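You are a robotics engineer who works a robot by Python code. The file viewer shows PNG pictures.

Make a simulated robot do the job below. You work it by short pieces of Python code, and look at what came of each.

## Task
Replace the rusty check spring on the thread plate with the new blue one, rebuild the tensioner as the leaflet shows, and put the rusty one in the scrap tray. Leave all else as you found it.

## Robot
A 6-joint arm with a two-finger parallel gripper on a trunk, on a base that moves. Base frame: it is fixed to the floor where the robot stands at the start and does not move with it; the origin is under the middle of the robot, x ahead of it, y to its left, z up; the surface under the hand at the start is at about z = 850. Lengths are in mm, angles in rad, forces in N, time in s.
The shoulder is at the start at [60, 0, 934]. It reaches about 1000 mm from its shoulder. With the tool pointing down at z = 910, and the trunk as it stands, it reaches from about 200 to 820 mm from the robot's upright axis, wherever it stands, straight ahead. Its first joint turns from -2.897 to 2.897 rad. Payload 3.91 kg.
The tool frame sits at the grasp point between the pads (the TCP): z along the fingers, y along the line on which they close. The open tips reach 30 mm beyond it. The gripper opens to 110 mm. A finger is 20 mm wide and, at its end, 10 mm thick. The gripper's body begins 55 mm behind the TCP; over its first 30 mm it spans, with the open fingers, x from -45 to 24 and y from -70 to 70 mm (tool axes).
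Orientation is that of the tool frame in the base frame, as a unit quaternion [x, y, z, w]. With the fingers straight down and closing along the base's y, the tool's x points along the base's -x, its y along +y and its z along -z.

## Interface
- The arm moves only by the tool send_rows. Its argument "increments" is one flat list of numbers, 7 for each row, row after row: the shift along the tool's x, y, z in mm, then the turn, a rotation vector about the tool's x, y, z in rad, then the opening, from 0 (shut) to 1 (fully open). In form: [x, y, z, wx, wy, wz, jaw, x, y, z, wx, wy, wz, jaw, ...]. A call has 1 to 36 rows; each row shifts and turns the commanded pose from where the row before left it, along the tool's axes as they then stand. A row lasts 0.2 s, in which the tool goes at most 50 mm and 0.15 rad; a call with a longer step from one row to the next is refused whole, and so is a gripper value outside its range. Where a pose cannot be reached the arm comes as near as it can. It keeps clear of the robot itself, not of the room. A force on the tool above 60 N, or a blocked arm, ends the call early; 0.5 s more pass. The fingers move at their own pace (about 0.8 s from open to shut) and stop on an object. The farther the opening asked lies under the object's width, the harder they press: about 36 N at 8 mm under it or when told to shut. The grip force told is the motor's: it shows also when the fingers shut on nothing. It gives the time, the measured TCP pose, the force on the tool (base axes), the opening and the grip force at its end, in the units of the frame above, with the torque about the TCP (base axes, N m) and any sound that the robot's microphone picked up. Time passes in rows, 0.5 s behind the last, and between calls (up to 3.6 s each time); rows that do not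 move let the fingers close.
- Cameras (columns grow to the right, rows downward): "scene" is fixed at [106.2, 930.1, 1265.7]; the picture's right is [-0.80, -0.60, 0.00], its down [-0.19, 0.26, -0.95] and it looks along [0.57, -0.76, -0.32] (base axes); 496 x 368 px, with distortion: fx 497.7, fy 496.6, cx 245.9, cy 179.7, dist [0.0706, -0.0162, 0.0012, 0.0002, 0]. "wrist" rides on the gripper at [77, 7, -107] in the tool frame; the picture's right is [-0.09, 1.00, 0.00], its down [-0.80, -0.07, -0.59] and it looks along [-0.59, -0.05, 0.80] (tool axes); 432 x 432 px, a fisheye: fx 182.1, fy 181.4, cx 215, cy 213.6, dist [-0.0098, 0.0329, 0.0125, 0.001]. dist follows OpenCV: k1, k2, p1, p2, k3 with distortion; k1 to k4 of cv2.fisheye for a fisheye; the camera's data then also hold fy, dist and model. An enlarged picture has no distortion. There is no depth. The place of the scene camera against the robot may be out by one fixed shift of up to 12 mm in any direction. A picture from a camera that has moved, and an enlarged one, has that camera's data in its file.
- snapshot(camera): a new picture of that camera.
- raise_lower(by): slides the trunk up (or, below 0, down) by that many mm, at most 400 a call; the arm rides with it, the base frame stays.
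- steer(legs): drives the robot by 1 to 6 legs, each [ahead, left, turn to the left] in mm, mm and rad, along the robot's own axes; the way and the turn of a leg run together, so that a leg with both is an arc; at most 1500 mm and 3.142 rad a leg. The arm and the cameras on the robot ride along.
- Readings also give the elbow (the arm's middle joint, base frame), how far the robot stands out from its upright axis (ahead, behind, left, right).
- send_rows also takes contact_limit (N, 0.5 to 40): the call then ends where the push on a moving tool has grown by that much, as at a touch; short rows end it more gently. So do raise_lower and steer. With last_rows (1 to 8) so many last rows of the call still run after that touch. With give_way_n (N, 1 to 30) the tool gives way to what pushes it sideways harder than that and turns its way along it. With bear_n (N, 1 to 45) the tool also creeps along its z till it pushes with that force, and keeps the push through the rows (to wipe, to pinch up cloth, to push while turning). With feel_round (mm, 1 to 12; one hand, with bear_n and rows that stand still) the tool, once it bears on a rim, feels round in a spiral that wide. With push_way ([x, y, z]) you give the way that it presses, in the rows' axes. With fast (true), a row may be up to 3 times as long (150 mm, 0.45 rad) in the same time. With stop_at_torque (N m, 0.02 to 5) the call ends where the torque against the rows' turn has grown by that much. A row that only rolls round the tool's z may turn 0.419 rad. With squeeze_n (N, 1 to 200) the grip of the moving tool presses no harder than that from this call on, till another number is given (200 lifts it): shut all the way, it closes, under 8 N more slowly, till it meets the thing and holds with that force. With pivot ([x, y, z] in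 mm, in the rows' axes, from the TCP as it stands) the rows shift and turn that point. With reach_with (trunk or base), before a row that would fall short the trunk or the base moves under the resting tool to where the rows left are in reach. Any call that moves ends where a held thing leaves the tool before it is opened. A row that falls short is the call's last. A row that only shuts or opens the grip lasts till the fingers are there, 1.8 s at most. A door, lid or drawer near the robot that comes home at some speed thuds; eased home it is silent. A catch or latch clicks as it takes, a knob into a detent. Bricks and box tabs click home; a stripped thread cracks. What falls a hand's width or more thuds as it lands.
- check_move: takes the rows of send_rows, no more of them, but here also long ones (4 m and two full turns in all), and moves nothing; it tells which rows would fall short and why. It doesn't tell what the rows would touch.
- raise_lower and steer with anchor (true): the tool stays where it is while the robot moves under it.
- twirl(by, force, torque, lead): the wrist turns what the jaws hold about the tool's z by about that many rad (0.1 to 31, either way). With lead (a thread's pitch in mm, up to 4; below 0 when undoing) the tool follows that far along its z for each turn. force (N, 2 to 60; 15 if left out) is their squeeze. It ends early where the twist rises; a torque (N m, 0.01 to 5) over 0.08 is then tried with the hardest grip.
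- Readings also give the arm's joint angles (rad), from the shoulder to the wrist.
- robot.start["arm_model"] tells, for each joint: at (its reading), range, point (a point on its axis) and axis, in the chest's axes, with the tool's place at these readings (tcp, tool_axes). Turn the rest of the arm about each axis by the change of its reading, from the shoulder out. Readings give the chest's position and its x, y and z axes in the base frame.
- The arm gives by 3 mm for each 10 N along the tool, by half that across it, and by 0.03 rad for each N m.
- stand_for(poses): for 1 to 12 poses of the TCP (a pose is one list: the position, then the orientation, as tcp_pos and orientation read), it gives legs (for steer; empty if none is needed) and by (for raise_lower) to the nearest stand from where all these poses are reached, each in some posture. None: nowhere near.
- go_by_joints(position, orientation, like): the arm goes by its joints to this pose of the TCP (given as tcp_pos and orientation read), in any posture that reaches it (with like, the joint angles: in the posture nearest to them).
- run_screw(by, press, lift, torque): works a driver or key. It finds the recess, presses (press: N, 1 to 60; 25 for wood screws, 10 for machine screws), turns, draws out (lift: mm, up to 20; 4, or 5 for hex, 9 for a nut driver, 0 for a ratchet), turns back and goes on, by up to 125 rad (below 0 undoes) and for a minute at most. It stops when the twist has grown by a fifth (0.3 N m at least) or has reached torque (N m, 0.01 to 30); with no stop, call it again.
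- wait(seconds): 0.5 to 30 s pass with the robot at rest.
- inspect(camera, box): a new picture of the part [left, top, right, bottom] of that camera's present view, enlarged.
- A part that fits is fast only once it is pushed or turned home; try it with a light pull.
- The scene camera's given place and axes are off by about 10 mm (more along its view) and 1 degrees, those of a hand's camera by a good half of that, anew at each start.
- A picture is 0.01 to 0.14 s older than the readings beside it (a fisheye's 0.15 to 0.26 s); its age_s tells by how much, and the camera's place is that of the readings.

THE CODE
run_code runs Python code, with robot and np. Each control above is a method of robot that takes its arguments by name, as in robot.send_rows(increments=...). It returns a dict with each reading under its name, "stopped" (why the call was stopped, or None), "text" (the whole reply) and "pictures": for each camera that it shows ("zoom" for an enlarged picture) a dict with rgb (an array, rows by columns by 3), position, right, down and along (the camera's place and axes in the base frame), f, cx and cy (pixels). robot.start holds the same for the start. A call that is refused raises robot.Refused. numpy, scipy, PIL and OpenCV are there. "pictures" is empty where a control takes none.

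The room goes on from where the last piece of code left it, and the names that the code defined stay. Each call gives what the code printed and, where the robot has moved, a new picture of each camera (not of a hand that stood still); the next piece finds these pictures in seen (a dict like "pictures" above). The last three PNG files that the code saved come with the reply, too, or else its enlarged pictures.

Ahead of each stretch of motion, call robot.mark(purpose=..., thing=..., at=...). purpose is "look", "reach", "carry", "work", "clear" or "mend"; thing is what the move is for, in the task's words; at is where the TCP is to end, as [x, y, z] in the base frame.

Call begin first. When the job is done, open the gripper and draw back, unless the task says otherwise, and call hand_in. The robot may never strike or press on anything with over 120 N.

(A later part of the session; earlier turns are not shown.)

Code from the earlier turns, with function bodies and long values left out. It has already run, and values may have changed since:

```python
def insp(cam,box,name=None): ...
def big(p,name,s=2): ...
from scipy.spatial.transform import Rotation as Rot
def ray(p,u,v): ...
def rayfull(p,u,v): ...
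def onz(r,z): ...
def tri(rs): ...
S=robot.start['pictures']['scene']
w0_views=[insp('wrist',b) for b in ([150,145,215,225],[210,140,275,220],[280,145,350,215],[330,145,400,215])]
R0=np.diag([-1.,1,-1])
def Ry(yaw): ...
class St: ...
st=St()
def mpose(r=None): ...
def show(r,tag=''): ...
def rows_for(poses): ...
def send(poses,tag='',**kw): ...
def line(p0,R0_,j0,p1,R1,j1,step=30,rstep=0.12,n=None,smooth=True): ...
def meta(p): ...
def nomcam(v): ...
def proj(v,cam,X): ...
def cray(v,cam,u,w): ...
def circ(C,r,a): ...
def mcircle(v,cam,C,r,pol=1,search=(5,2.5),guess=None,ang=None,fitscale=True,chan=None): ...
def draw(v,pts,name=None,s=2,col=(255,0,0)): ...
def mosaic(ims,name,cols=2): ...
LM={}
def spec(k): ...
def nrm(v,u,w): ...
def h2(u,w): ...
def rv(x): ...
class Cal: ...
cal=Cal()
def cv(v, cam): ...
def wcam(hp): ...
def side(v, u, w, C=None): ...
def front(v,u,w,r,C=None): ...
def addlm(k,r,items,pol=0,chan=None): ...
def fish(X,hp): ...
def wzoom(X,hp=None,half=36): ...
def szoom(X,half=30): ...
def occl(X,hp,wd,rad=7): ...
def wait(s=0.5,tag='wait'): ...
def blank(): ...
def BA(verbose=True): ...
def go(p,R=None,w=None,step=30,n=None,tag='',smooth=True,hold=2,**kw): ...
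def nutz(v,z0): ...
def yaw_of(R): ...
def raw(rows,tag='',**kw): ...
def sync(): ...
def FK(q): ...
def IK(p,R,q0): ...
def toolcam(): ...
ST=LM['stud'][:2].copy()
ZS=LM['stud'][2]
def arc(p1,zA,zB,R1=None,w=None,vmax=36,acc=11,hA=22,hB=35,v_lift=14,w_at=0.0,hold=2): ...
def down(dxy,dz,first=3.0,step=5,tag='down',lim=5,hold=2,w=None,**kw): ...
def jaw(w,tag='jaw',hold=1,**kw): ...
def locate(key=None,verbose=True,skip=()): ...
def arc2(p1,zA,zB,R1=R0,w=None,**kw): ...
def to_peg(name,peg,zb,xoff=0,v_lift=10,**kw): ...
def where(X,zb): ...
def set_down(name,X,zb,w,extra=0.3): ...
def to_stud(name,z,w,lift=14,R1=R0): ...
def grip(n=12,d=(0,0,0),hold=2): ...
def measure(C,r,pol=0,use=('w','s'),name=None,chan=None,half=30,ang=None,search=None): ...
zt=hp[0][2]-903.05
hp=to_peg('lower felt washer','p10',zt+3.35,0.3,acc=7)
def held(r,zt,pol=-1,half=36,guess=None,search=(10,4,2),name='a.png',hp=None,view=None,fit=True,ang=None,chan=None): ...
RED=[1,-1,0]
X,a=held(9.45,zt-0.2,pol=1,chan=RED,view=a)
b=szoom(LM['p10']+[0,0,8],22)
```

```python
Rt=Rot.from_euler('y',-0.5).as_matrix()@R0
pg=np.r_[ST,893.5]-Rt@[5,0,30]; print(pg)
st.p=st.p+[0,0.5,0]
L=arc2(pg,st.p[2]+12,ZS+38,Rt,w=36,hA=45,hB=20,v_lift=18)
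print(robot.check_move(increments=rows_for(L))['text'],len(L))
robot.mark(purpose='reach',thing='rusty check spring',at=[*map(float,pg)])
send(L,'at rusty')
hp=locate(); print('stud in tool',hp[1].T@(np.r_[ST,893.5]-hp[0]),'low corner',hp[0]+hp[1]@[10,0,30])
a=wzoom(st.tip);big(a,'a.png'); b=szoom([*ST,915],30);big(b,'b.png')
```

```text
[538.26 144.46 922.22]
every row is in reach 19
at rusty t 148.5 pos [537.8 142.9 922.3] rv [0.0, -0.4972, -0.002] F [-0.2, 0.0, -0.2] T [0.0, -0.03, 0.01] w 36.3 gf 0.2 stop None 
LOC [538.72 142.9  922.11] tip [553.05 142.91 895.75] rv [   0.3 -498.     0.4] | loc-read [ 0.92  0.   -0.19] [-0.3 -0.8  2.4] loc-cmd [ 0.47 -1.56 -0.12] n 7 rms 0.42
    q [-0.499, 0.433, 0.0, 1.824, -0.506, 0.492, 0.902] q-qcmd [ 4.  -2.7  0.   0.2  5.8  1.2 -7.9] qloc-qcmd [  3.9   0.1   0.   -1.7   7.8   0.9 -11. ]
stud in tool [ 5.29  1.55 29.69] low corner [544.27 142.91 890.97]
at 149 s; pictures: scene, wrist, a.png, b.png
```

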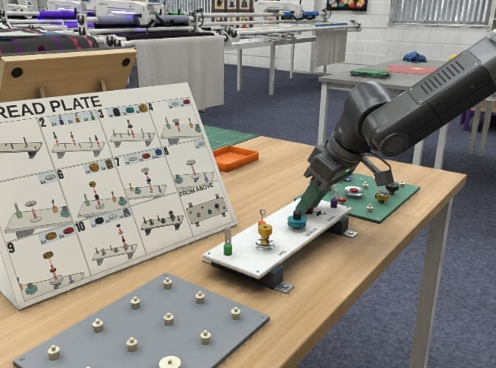

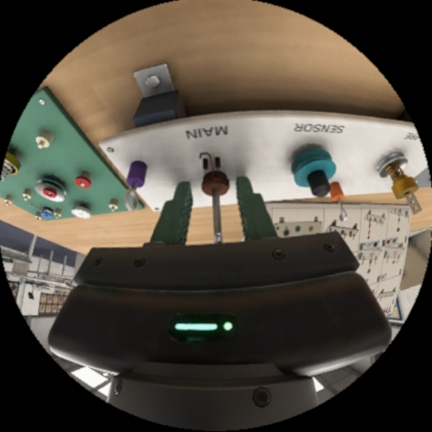

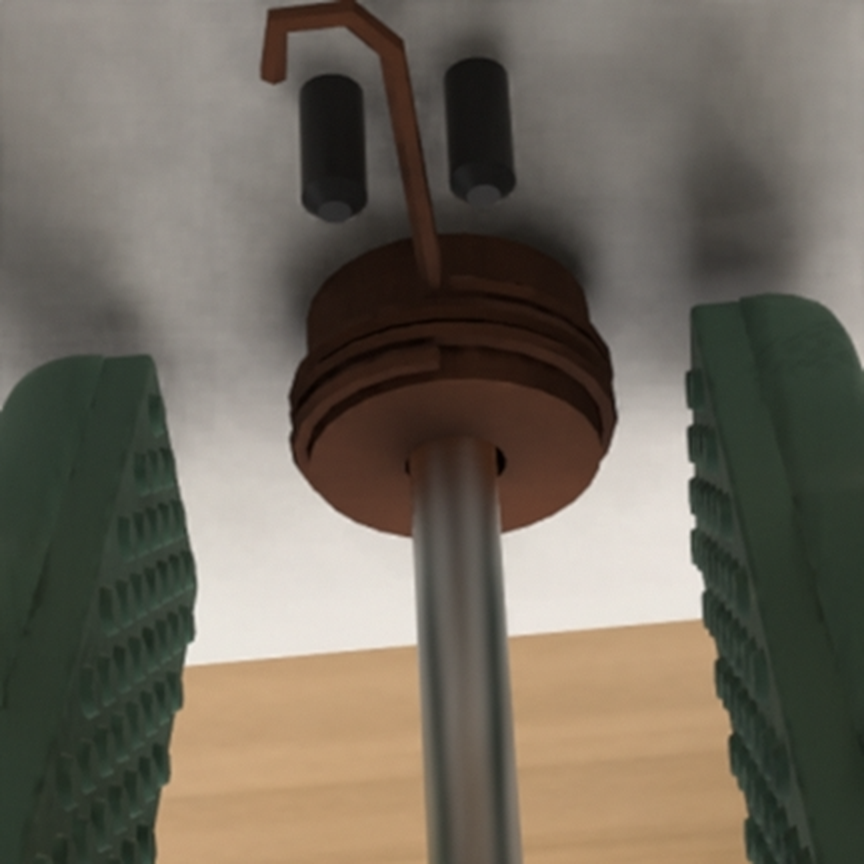

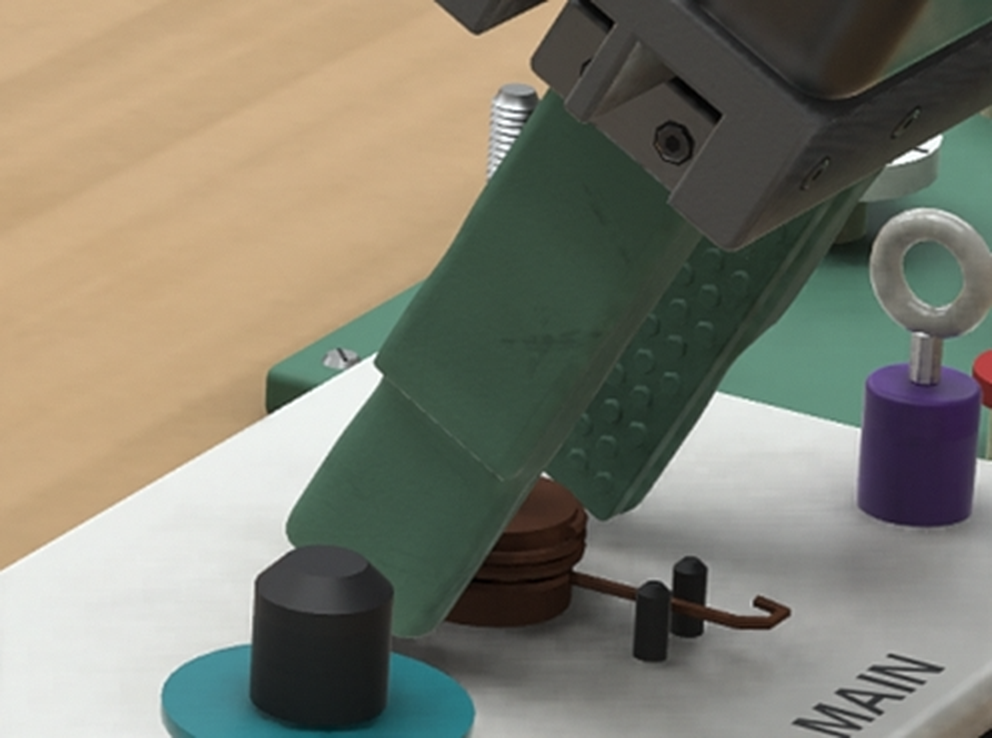

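```python
r=grip(15,(-0.2,1.3,0))
hp=locate(); dzb=hp[0][2]-887.75; Xh=hp[1].T@(np.r_[ST,887.75]-hp[0]); print(Xh)
Rt2=Rot.from_euler('z',-0.11).as_matrix()@Rt
pt2=np.array([938,-103,884.])-Rt2@Xh
L=arc2(pt2,ZS+dzb+4,pt2[2]+3,Rt2,hA=20,hB=8,v_lift=12,vmax=40)
c_=robot.check_move(increments=rows_for(L))['text']; print(c_,len(L))
if c_.startswith('every') and 19<r['grip_width']<25:
    robot.mark(purpose='carry',thing='rusty check spring to the scrap tray',at=[*map(float,pt2[:2]),float(pt2[2]-31)])
    send(L,'over tray')
    a=insp('wrist',[110,100,320,260]);big(a,'a.png'); b=insp('scene',[190,110,290,185]);big(b,'b.png')
```

```text
grip t 150.8 pos [538.5 144.8 922.5] rv [0.004, -0.5011, -0.004] F [1.1, 0.3, 0.8] T [0.02, -0.02, -0.01] w 22.1 gf 13.5 stop None 
   mean force [0.6, 0.35, 1.07]
LOC [537.99 144.96 922.81] tip [552.45 145.05 896.52] rv [   3.6 -502.6   -2.6] | loc-read [-0.51  0.16  0.31] [-0.8 -1.5  1.3] loc-cmd [-0.06 -0.79  0.59] n 6 rms 0.81
    q [-0.504, 0.431, 0.0, 1.829, -0.517, 0.487, 0.918] q-qcmd [ 2.  -5.2  0.   5.8 -3.4 -4.9  3.9] qloc-qcmd [ 2.3 -2.4  0.   2.3  0.9 -4.6  0.5]
[ 7.9  -0.63 35.67]
every row is in reach 27
over tray t 156.2 pos [ 926.4 -101.5  919. ] rv [-0.0222, -0.5036, -0.1031] F [0.6, -0.6, -0.1] T [-0.02, 0.05, -0.04] w 22.1 gf 13.5 stop None
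at 156 s; pictures: scene, wrist, a.png, b.png
```

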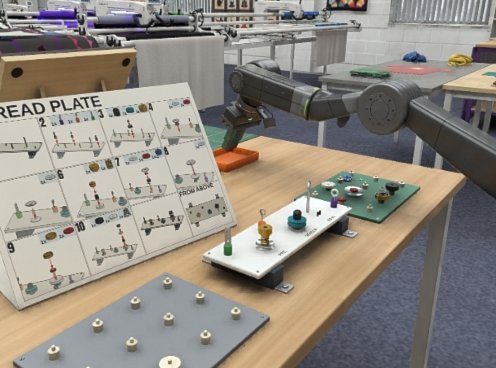

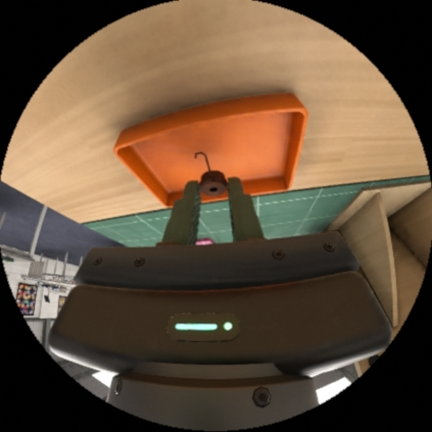

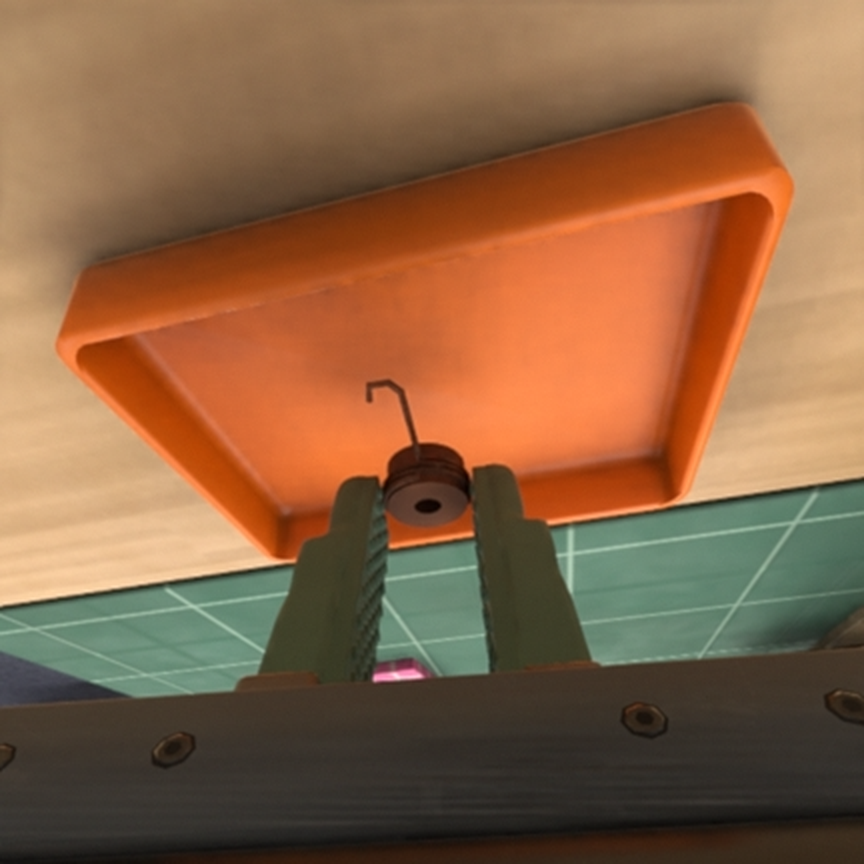

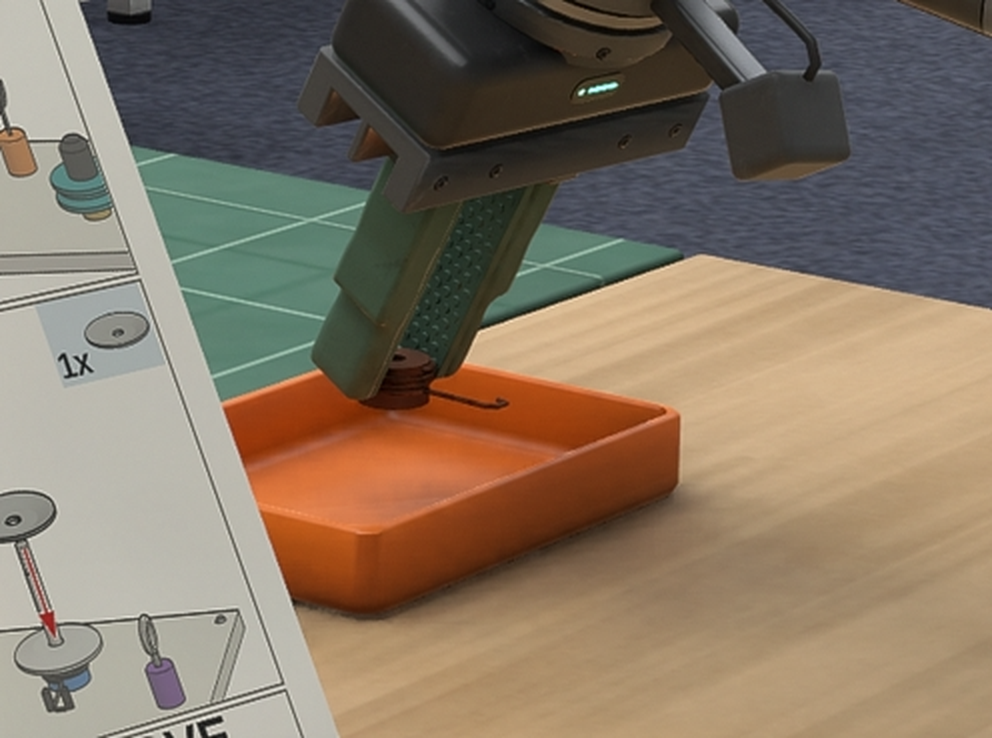

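```python
cw=wcam(mpose())
cs=[]
for (u,w),(u2,w2) in [((787,183),(370,530)),((60,350),(678,412))]:
    t_=tri([cray(cv(a,'w'),cw,*h2(u,w)),cray(cv(b,'s'),cal.sc,*h2(u2,w2))]); print(t_); cs.append(t_[0])
for uv in [(680,503),(280,560)]: print(onz(cray(cv(a,'w'),cw,*h2(*uv)),cs[0][2]))
print(tri([cray(cv(a,'w'),cw,*h2(740,103)),cray(cv(b,'s'),cal.sc,*h2(370,615))]))
if max(cs[0][0],cs[1][0])<897:
    r=down([5,0],32,first=8,lim=4)
    print('hub bottom',mpose()[0]+mpose()[1]@Xh)
a=insp('wrist',[160,130,270,240]);big(a,'a.png'); b=insp('scene',[190,110,290,185]);big(b,'b.png')
```

```text
(array([885.97, -28.44, 874.74]), [np.float64(0.1369366982720486), np.float64(0.13693669827225738)])
(array([ 888.84, -172.05,  874.48]), [np.float64(0.09936493002852065), np.float64(0.09936493002861446)])
[989.42 -26.46 874.74]
[ 990.46 -168.03  874.74]
(array([886.  , -29.47, 850.48]), [np.float64(0.7873415993425316), np.float64(0.7873415993426962)])
down t 156.9 pos [ 928.8 -100.9  917.8] rv [-0.0222, -0.5036, -0.1031] F [0.2, 0.4, 0.1] T [0.03, -0.02, 0.03] w 22.1 gf 13.4 stop None 
hub bottom [ 939.   -102.46  882.75]
at 157 s; pictures: scene, wrist, a.png, b.png
```

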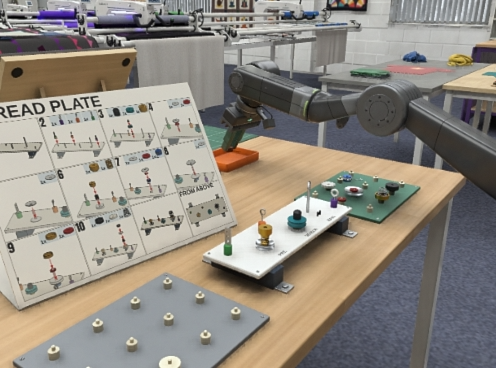

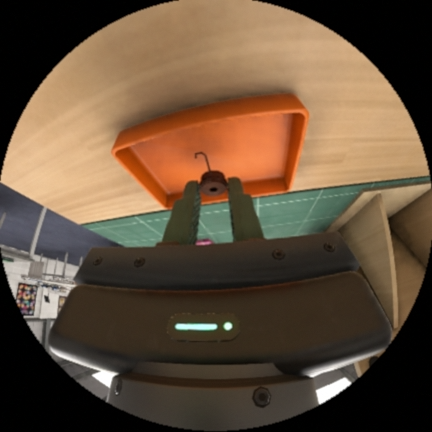

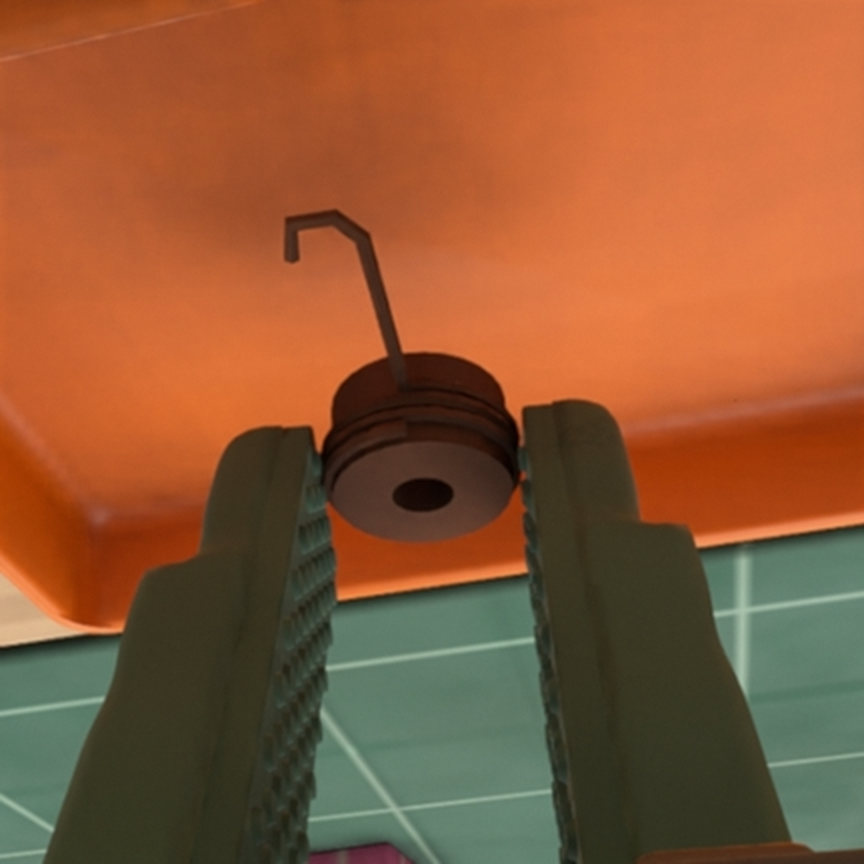

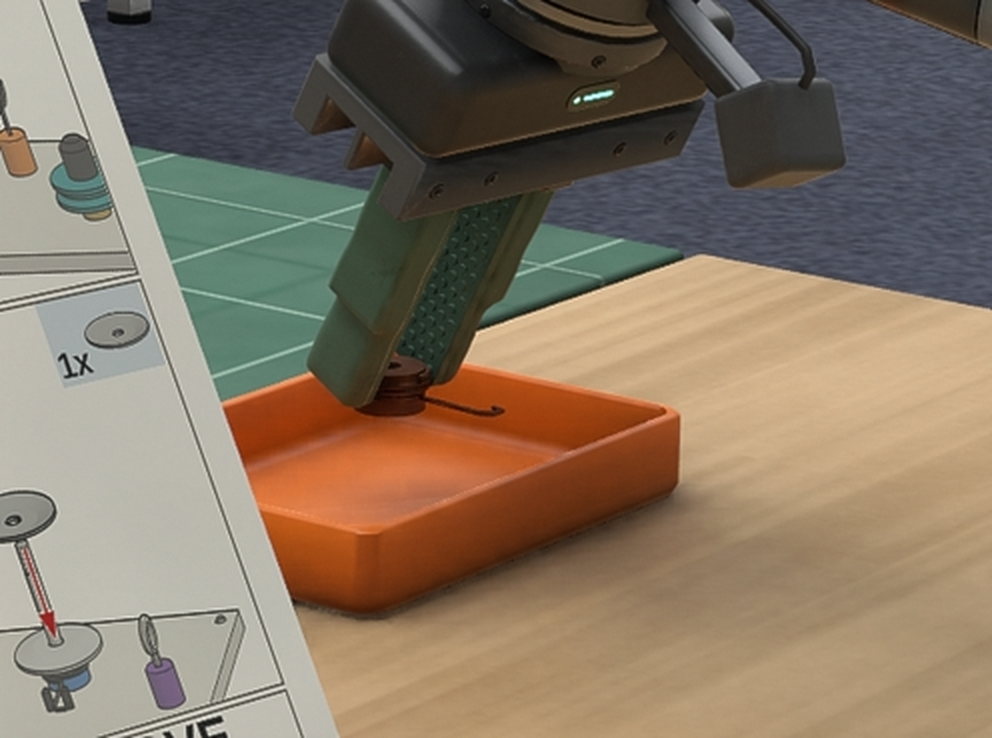

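```python
print(st.last['text'])
st.p=mpose()[0].copy()
L=[(st.p+[-3,0,-z],st.R,0) for z in (5,10,15,20,25,28,30)]
print(robot.check_move(increments=rows_for(L))['text']); blank()
```

```text
time_s: 156.9
tcp_pos: [928.8, -100.9, 917.8]
orientation: [0.051, 0.967, -0.011, 0.249]
contact_force: [0.2, 0.4, 0.1]
torque: [0.03, -0.02, 0.03]
grip_width: 22.1
grasp_force: 13.4
joint angles: [0.035, 1.342, 0.0, 0.045, -0.033, 1.25, 0.073]
elbow: [467.5, -12.8, 1079.8]
out of reach, approached as far as the arm can: row 1 (row 1: joint 3 at its end (1 is at the shoulder); short by 8.0 mm and 0.0 rad)
joints allow a turn about the tool's z of: [2.793, -2.967]
trunk travel left (down, up): [-349.0, 191.0]
robot x, y, heading: [2.6, -2.1, 0.003]
stands out: [953.0, 280.0, 280.0, 280.0]
chest position: [2.4, -0.2, 933.9]
chest axes: [[1.0, 0.0, -0.0024], [0.0, 1.0, 0.0002], [0.0024, -0.0002, 1.0]]
every row is in reach
at 157 s; pictures: scene, wrist, a.png
```

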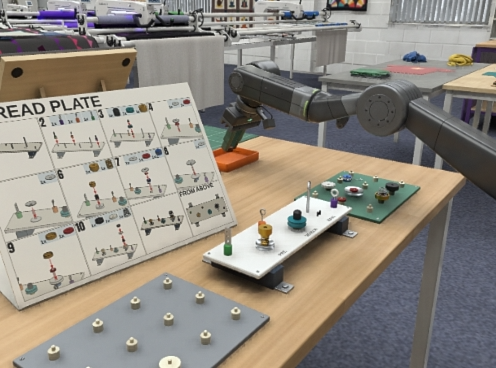

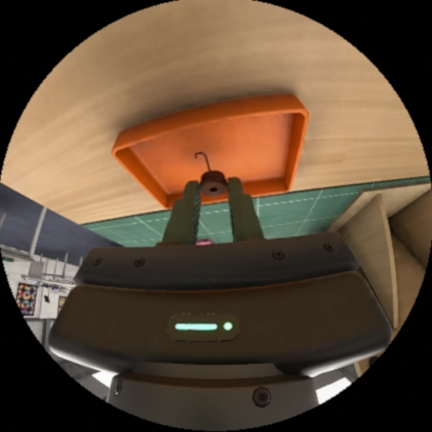

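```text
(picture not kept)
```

```python
L=[(st.p+[-3,0,-z],st.R,0) for z in (4,9,14,19,22,24,26,28,29.5)]
r=send(L+[L[-1]]*2,'into tray',contact_limit=4); print(r['text'])
print('hub bottom',mpose()[0]+mpose()[1]@Xh)
a=insp('wrist',[140,120,290,250]);big(a,'a.png'); b=insp('scene',[190,110,290,185]);big(b,'b.png')
```

```text
into tray t 159.3 pos [ 925.1 -101.   889.2] rv [-0.0222, -0.5055, -0.1031] F [0.4, 0.2, 3.0] T [0.0, -0.04, -0.01] w 22.1 gf 13.5 stop None 
time_s: 159.3
tcp_pos: [925.1, -101.0, 889.2]
orientation: [0.051, 0.967, -0.011, 0.25]
contact_force: [0.4, 0.2, 3.0]
mean force: [0.5, 0.16, 1.22]
torque: [0.0, -0.04, -0.01]
grip_width: 22.1
grasp_force: 13.5
joint angles: [0.035, 1.321, 0.0, 0.169, -0.033, 1.145, 0.079]
elbow: [461.3, -16.0, 1089.5]
joints allow a turn about the tool's z of: [2.793, -2.967]
trunk travel left (down, up): [-349.0, 191.0]
robot x, y, heading: [2.6, -2.1, 0.003]
stands out: [950.0, 280.0, 280.0, 280.0]
chest position: [2.2, -0.1, 934.0]
chest axes: [[1.0, 0.0001, -0.0022], [-0.0001, 1.0, 0.0001], [0.0022, -0.0001, 1.0]]
hub bottom [ 935.36 -102.56  854.17]
at 159 s; pictures: scene, wrist, a.png, b.png
```

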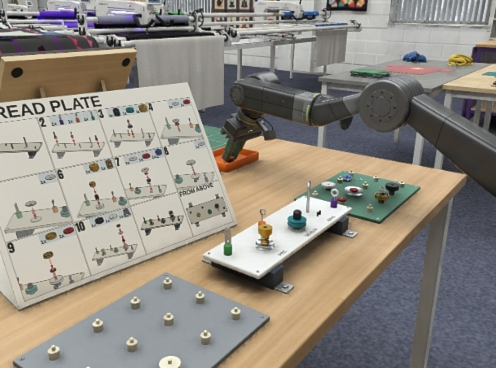

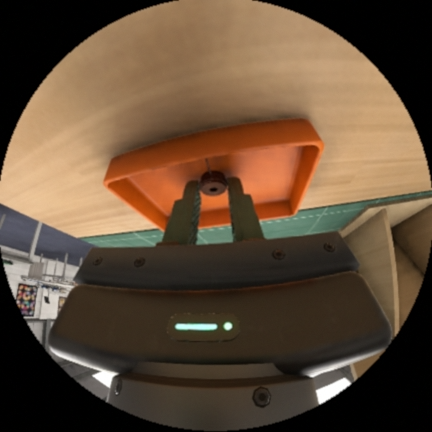

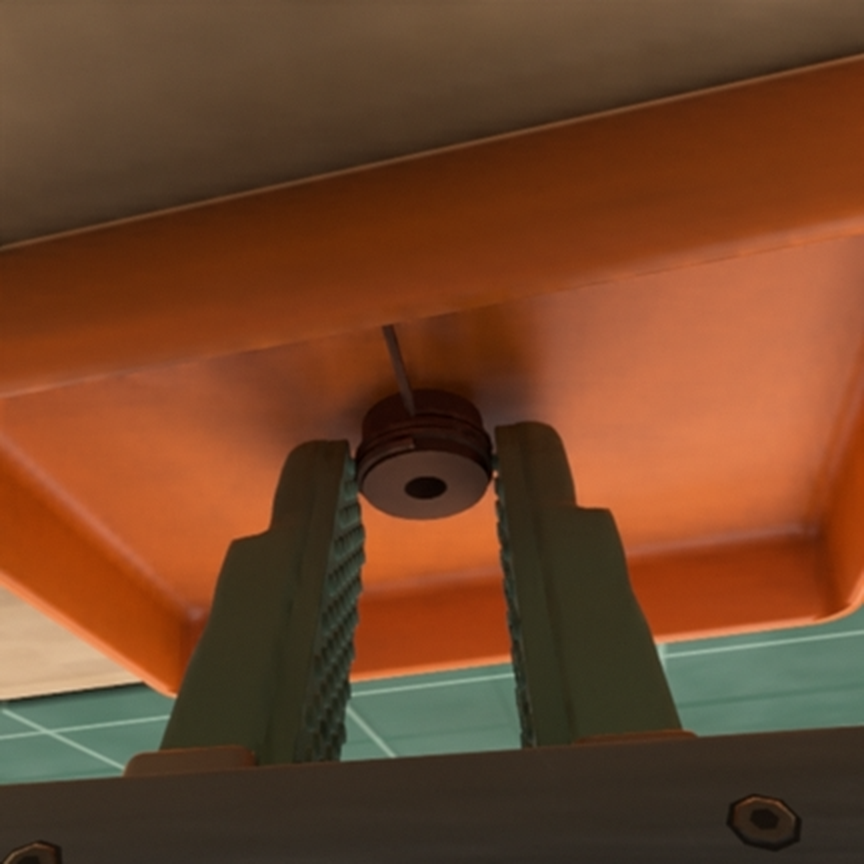

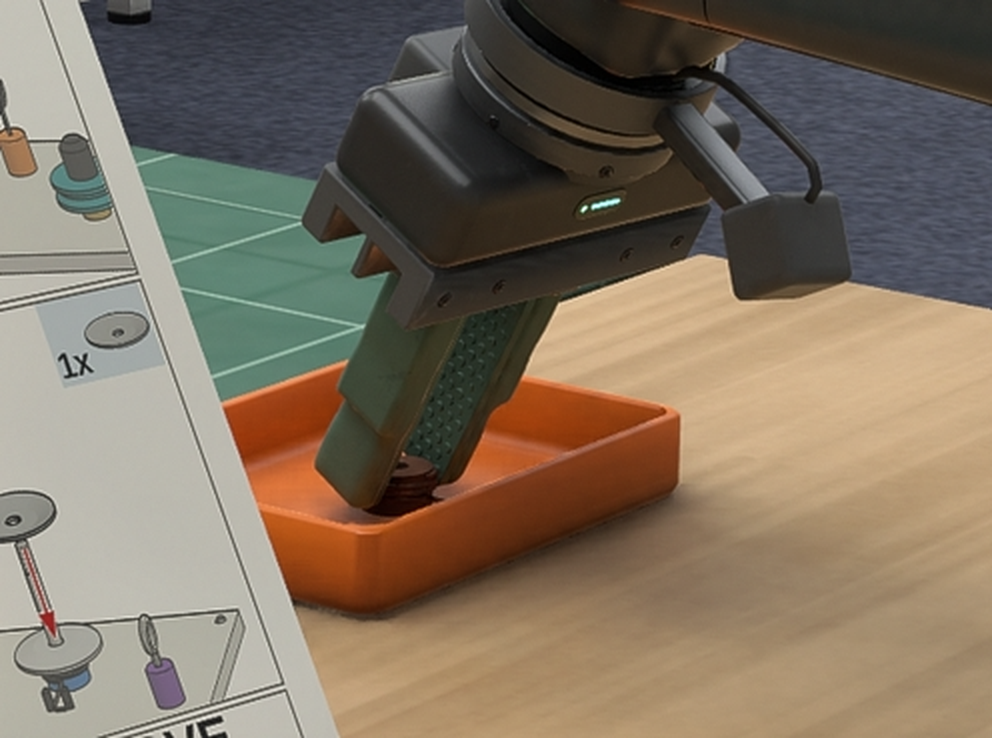

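```python
v0=cv(w0_views[0],'w'); c0=wcam(cal.hp['w0']); BL=LM['blue'].copy()
T1=onz(cray(v0,c0,249,302),863.1); tail0=np.arctan2(*(T1-BL)[1::-1])%(2*np.pi); print(T1,np.degrees(tail0))
yawB=tail0-np.pi+np.radians(22); RB=Ry(yawB)
for k in ('p22','p23','p12','p13'): print(k,RB.T@(LM[k]-BL))
robot.mark(purpose='clear',thing='rusty check spring',at=[*map(float,st.p-45*st.R[:,2])])
jaw(34,hold=0)
def bez(ctrl,R1,w,r0=0.1,r1=0.92,vmax=36,acc=8,hold=4):
    from scipy.special import comb
    ctrl=np.array(ctrl,float); n=len(ctrl)-1; t=np.linspace(0,1,600)[:,None]
    P=sum(comb(n,i)*t**i*(1-t)**(n-i)*ctrl[i] for i in range(n+1))
    s=np.r_[0,np.cumsum(np.linalg.norm(np.diff(P,axis=0),axis=1))]
    u=np.clip((s/s[-1]-r0)/(r1-r0),0,1); rot=Rot.from_matrix(st.R.T@R1).as_rotvec(); ang=np.linalg.norm(rot)
    v=np.full(len(s),min(vmax,s[-1]*(r1-r0)/max(ang,1e-6)*0.14)); v[0]=v[-1]=1
    for i in range(1,len(s)): v[i]=min(v[i],np.sqrt(v[i-1]**2+2*acc*(s[i]-s[i-1])))
    for i in range(len(s)-2,-1,-1): v[i]=min(v[i],np.sqrt(v[i+1]**2+1.4*acc*(s[i+1]-s[i])))
    T=np.r_[0,np.cumsum(np.diff(s)*2/(v[1:]+v[:-1]))]; m=int(np.ceil(T[-1]))
    out=[(np.array([np.interp(tt,T,P[:,k]) for k in range(3)]),st.R@rv(rot*np.interp(tt,T,u)),w/110) for tt in np.linspace(0,T[-1],m+1)[1:]]
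    return out+[out[-1]]*hold
pb=np.r_[BL[:2],BL[2]+30+12]
L=bez([st.p,st.p-110*st.R[:,2],pb+[0,0,90],pb],RB,34.)
print(np.array([l[0]+l[1]@[10,0,30] for l in L])[:6])
c_=robot.check_move(increments=rows_for(L))['text']; print(c_,len(L))
if c_.startswith('every'):
    robot.mark(purpose='reach',thing='new blue check spring',at=[*map(float,BL[:2]),float(BL[2]+22)])
    send(L,'over blue'); hp=locate()
    Bm=measure(BL,3.45,-1,name='a.png'); print('blue in tool',hp[1].T@(Bm-hp[0]))
    b=insp('scene',[190,110,290,185]);big(b,'b.png')
```

```text
[ 577.99 -166.6   863.1 ] 206.0780078161474
p22 [-22.25  11.29   2.05]
p23 [ 24.38 -32.39   2.06]
p12 [21.49 58.    2.05]
p13 [68.15 14.3   2.06]
jaw t 160.2 pos [ 926.  -101.3  889.1] rv [-0.0243, -0.5036, -0.1052] F [0.9, 0.1, -0.6] T [0.0, 0.01, -0.03] w 34.4 gf 0.1 stop None 
[[ 929.71 -101.36  860.09]
 [ 927.59 -101.22  863.46]
 [ 925.32 -101.14  866.73]
 [ 922.9  -101.1   869.91]
 [ 920.36 -101.12  872.98]
 [ 917.7  -101.17  875.94]]
Traceback (most recent call last):
  File "code52", line 23, in <module>
    c_=robot.check_move(increments=rows_for(L))['text']; print(c_,len(L))
       ~~~~~~~~~~~~~~~~^^^^^^^^^^^^^^^^^^^^^^^^
Refused: increments must be a list of 7 to 252 entries
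at 160 s; pictures: scene, wrist
```

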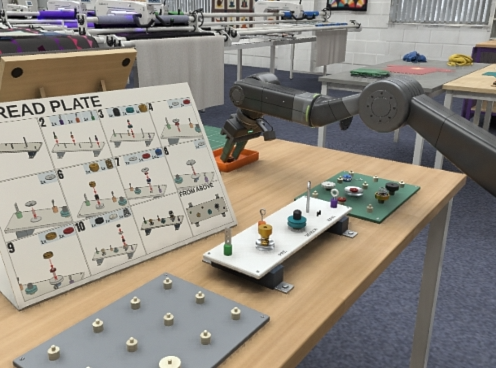

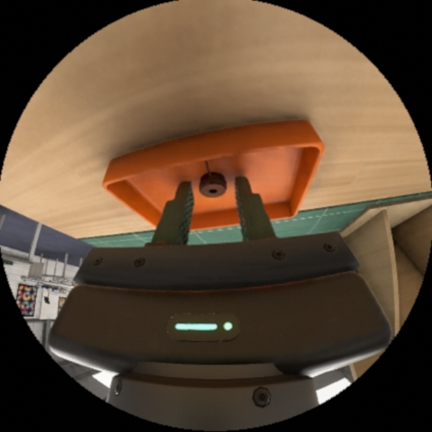

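```python
L=bez([st.p,st.p-120*st.R[:,2],pb+[0,0,90],pb],RB,34.,vmax=36.0)
print(np.array([l[0]+l[1]@[10,0,30] for l in L])[:6])
c_=robot.check_move(increments=rows_for(L))['text']; print(c_,len(L))
if c_.startswith('every'):
    robot.mark(purpose='reach',thing='new blue check spring',at=[*map(float,BL[:2]),float(BL[2]+22)])
    r=send(L,'over blue'); print([l for l in r['text'].splitlines() if 'reach' in l])
    hp=locate()
    Bm=measure(BL,3.45,-1,name='a.png'); print('blue in tool',hp[1].T@(Bm-hp[0]))
    b=insp('scene',[190,110,290,185]);big(b,'b.png')
```

```text
[[ 928.98 -101.3   861.34]
 [ 921.86 -101.03  871.57]
 [ 908.13 -101.44  886.26]
 [ 884.74 -103.42  902.77]
 [ 852.85 -107.5   918.35]
 [ 818.36 -112.94  929.83]]
every row is in reach 20
over blue t 164.3 pos [ 605.6 -152.5  909.5] rv [0.0, -0.0082, 0.8405] F [0.3, 0.0, 1.1] T [-0.01, -0.01, 0.01] w 34.4 gf 0.0 stop None 
[]
LOC [ 606.54 -152.62  910.18] tip [ 606.77 -152.5   880.18] rv [  0.7  -8.7 840.2] | loc-read [ 0.94 -0.12  0.68] [ 0.8 -0.1 -0.3] loc-cmd [-1.   -0.49 -1.75] n 7 rms 0.85
    q [0.159, 0.71, 0.0, 1.227, 0.005, 1.194, -1.0] q-qcmd [  2.5  -8.4   0.   14.2   5.  -16.8  -4.4] qloc-qcmd [  3.   -2.4   0.    8.7   5.5 -13.   -6.1]
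   w on z [ 607.52 -152.07  869.92] r 3.48 q 1.0 
   s on z [ 607.5  -151.83  869.92] r 3.41 q 1.0 [ -0.09 869.82]
   tri [ 607.57 -152.03  869.84] 0.02
blue in tool [-0.81 -0.26 40.34]
at 164 s; pictures: scene, wrist, a.png, b.png
```

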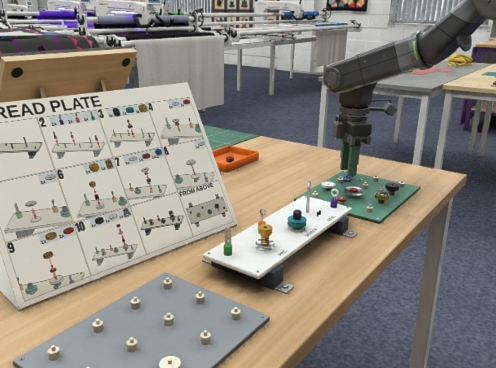

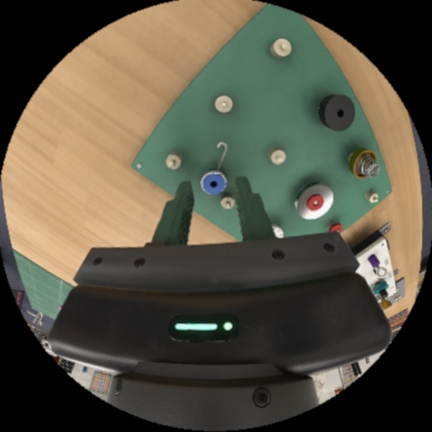

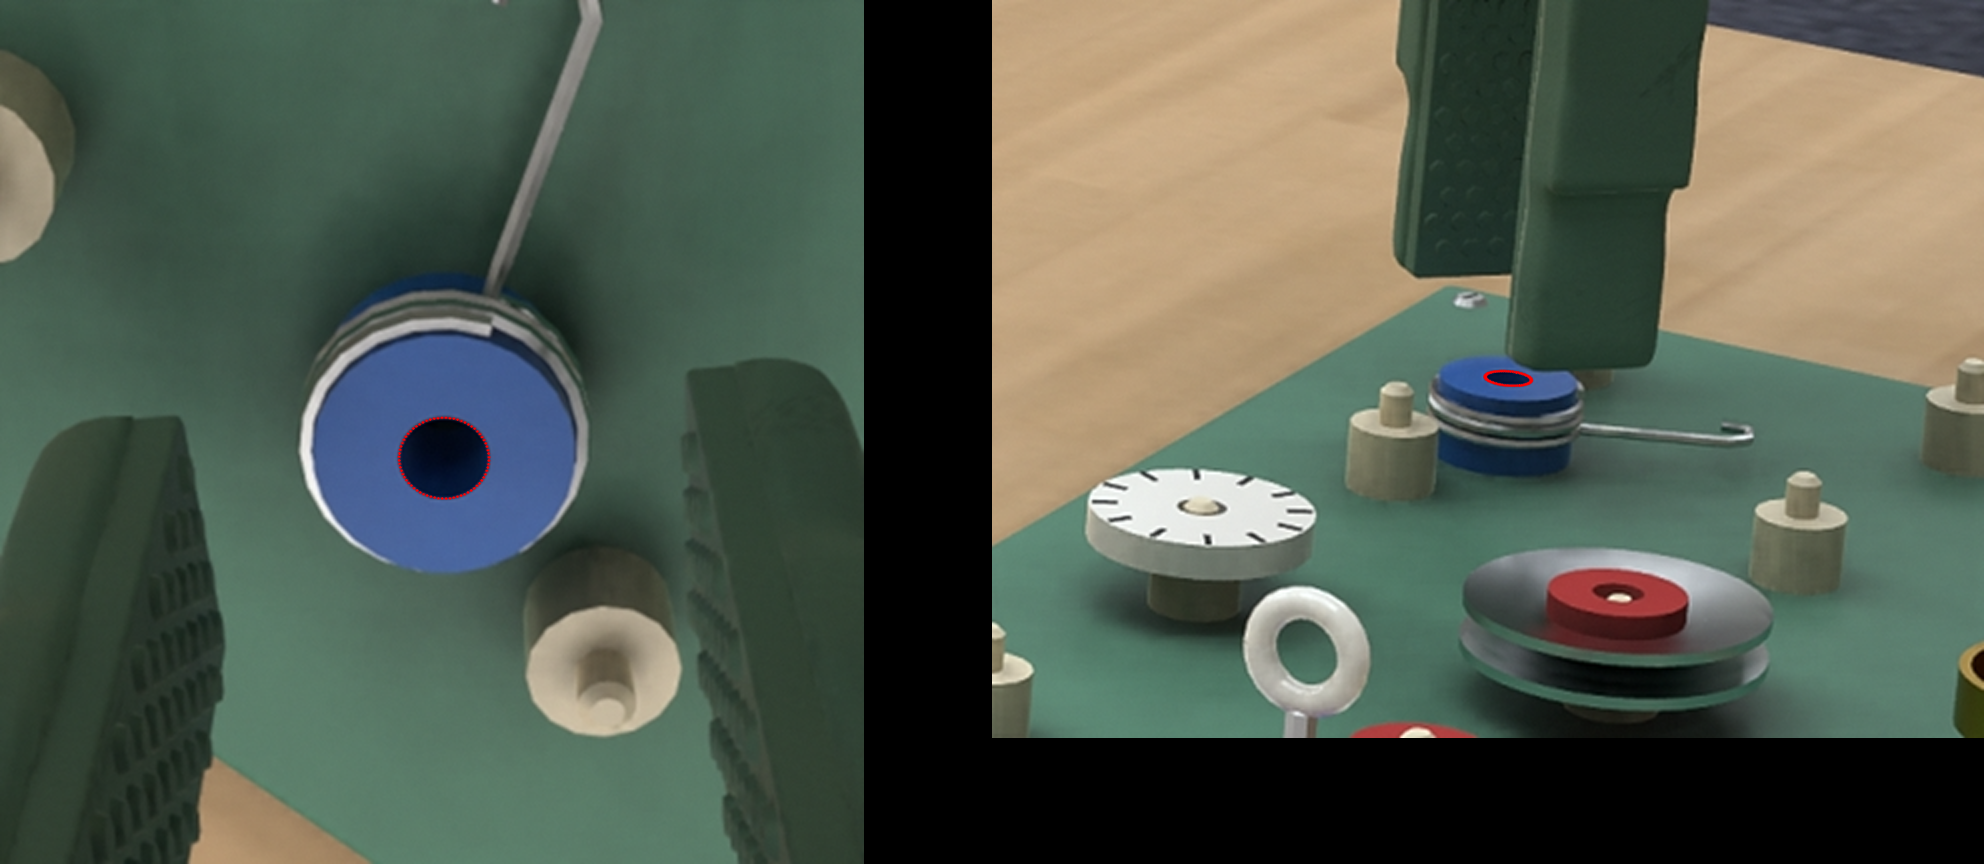

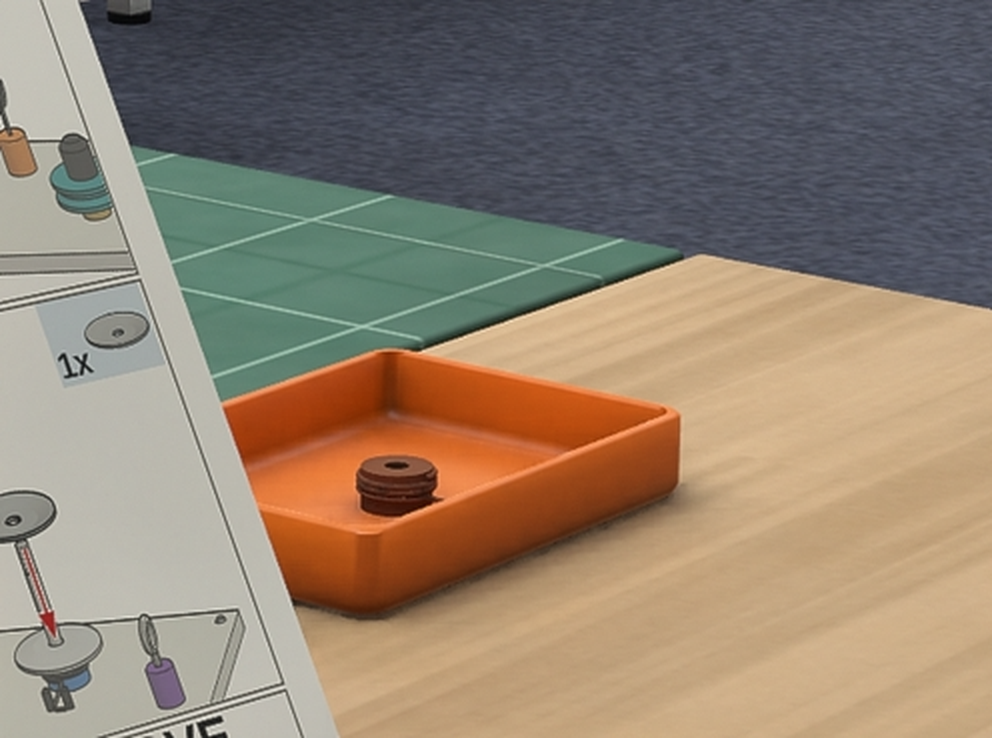

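```python
st.p=st.p+[-0.8,-0.4,-1.5]; st.R=rv([0.002,-0.005,0])@st.R
go([*Bm[:2],891.6],RB,w=31,n=4,tag='at blue',hold=2)
hp=locate(); e=hp[1].T@(Bm-hp[0]); print('blue in tool',e)
if abs(e[1])<1.5:
    r=grip(15); hp=locate(); zt=hp[0][2]-869.87; X,a=held(3.48,zt,-1,half=50); print(zt)
    b=szoom(BL,26);big(b,'b.png')
```

```text
at blue t 165.6 pos [ 607.2 -153.   892. ] rv [0.0, 0.0, 0.8387] F [0.7, 0.0, 0.3] T [-0.01, 0.0, -0.03] w 31.4 gf 0.0 stop None 
LOC [ 607.54 -151.71  891.79] tip [ 607.5  -151.74  861.79] rv [ -0.2   1.8 840.3] | loc-read [ 0.34  1.29 -0.21] [-0.9  1.5  1.6] loc-cmd [-0.03  0.32  0.19] n 5 rms 0.99
    q [0.155, 0.738, 0.0, 1.239, -0.002, 1.162, -0.995] q-qcmd [-1.3 -3.9  0.   3.8 -2.  -2.9  0.5] qloc-qcmd [-0.9  0.1  0.  -0.5 -1.2  1.8  0.2]
blue in tool [ 0.18 -0.25 21.94]
grip t 167.2 pos [ 607.2 -152.9  892.4] rv [0.0021, 0.0041, 0.8387] F [1.2, -0.3, 2.4] T [0.0, -0.02, 0.0] w 20.8 gf 13.9 stop None 
   mean force [0.0, 0.07, 0.99]
LOC [ 608.03 -151.74  892.  ] tip [ 607.93 -151.72  862.  ] rv [  1.9   2.9 840.3] | loc-read [ 0.83  1.16 -0.4 ] [ 0.3 -1.2  1.6] loc-cmd [0.46 0.3  0.4 ] n 6 rms 1.14
    q [0.155, 0.738, 0.0, 1.237, 0.0, 1.168, -0.995] q-qcmd [-1.3 -3.9  0.   1.8 -0.   3.1  0.5] qloc-qcmd [-0.6  1.6  0.  -4.2  0.   5.9 -0.5]
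held at [ 0.43  0.01 22.13] r 3.47 q 1.0 by size [ 0.33 -0.   22.32]
22.134521270822802
at 167 s; pictures: scene, wrist, a.png, b.png
```

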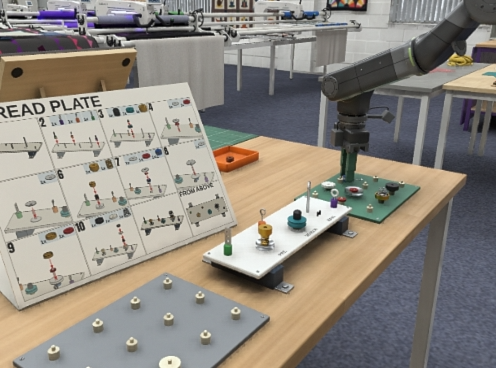

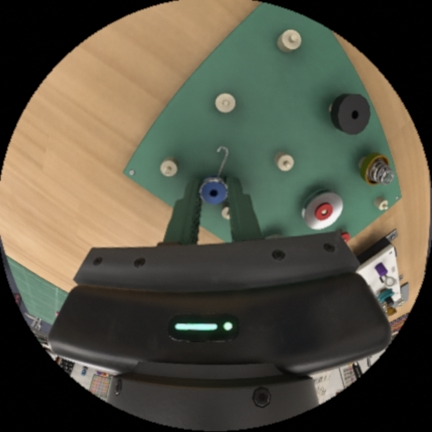

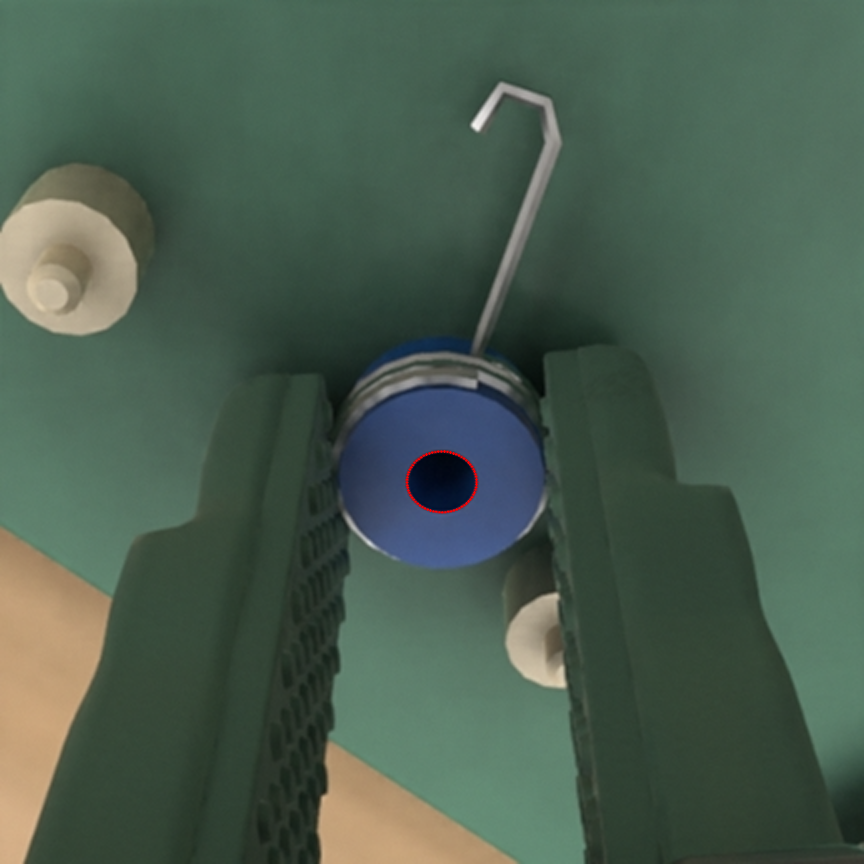

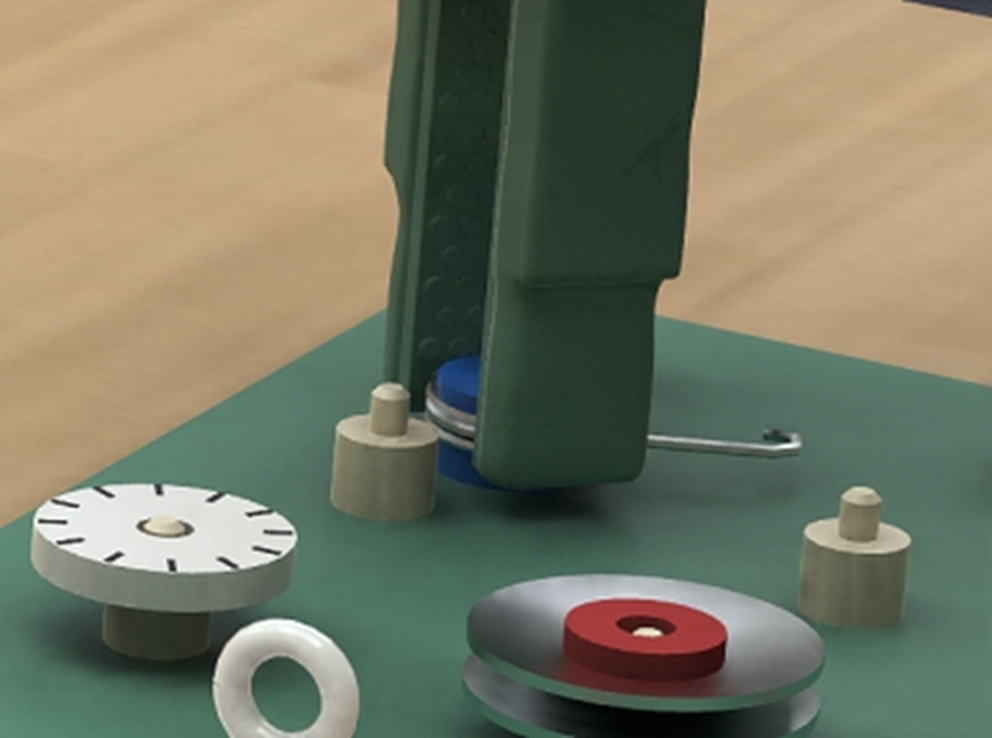

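```python
Tt=onz(cray(cv(a,'w'),toolcam(),*h2(553,143)),zt+6.8)-X; d_=R0@Tt; yawS=np.radians(180.64)-np.arctan2(d_[1],d_[0])%(2*np.pi); print(Tt,np.degrees(yawS))
def over_stud(name,X,zb,R1=R0,lift=20,zend=None,acc=8):
    tgt=np.r_[ST,ZS+2.5]-R1@[X[0],X[1],zb]
    robot.mark(purpose='carry',thing=name+' onto the main stud',at=[*map(float,tgt[:2]),float(zend+zb)])
    L=arc2(tgt,st.p[2]+lift,tgt[2]+8,R1,hA=45,hB=20,v_lift=14,acc=acc,hold=5)
    send(L,'over stud'); return locate(skip=('stud',))
zb=zt+12.0
hp=over_stud('new blue check spring',X,zb,Ry(yawS),22,887.75)
X,a=held(3.48,zt,-1,half=50); print('bottom - stud',where(X,zb)-LM['stud'])
b=szoom([*ST,950],22);big(b,'b.png')
```

```text
[30.16 13.18  6.8 ] 24.24389061850856
over stud t 171.5 pos [547.  144.7 986.3] rv [0.002, -0.002, 0.4211] F [0.5, 0.9, -0.1] T [0.03, 0.01, 0.04] w 20.8 gf 14.3 stop None 
LOC [547.28 144.41 987.22] tip [547.39 144.48 957.22] rv [  1.7  -4.2 423.4] | loc-read [ 0.28 -0.29  0.92] [ 0.1 -2.2  2.3] loc-cmd [-1.37 -0.22 -0.59] n 6 rms 0.42
    q [-0.417, 0.511, 0.0, 1.318, 0.0, 1.307, -0.005] q-qcmd [-1.5 -7.9  0.  10.5 -0.2 -8.6  2.7] qloc-qcmd [-0.4 -4.3  0.   8.1  0.8 -8.2 -0.1]
held at [ 0.38  0.02 22.13] r 3.49 q 0.88 by size [ 0.57  0.04 21.81]
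bottom - stud [-1.2  -0.11  1.91]
at 172 s; pictures: scene, wrist, a.png, b.png
```

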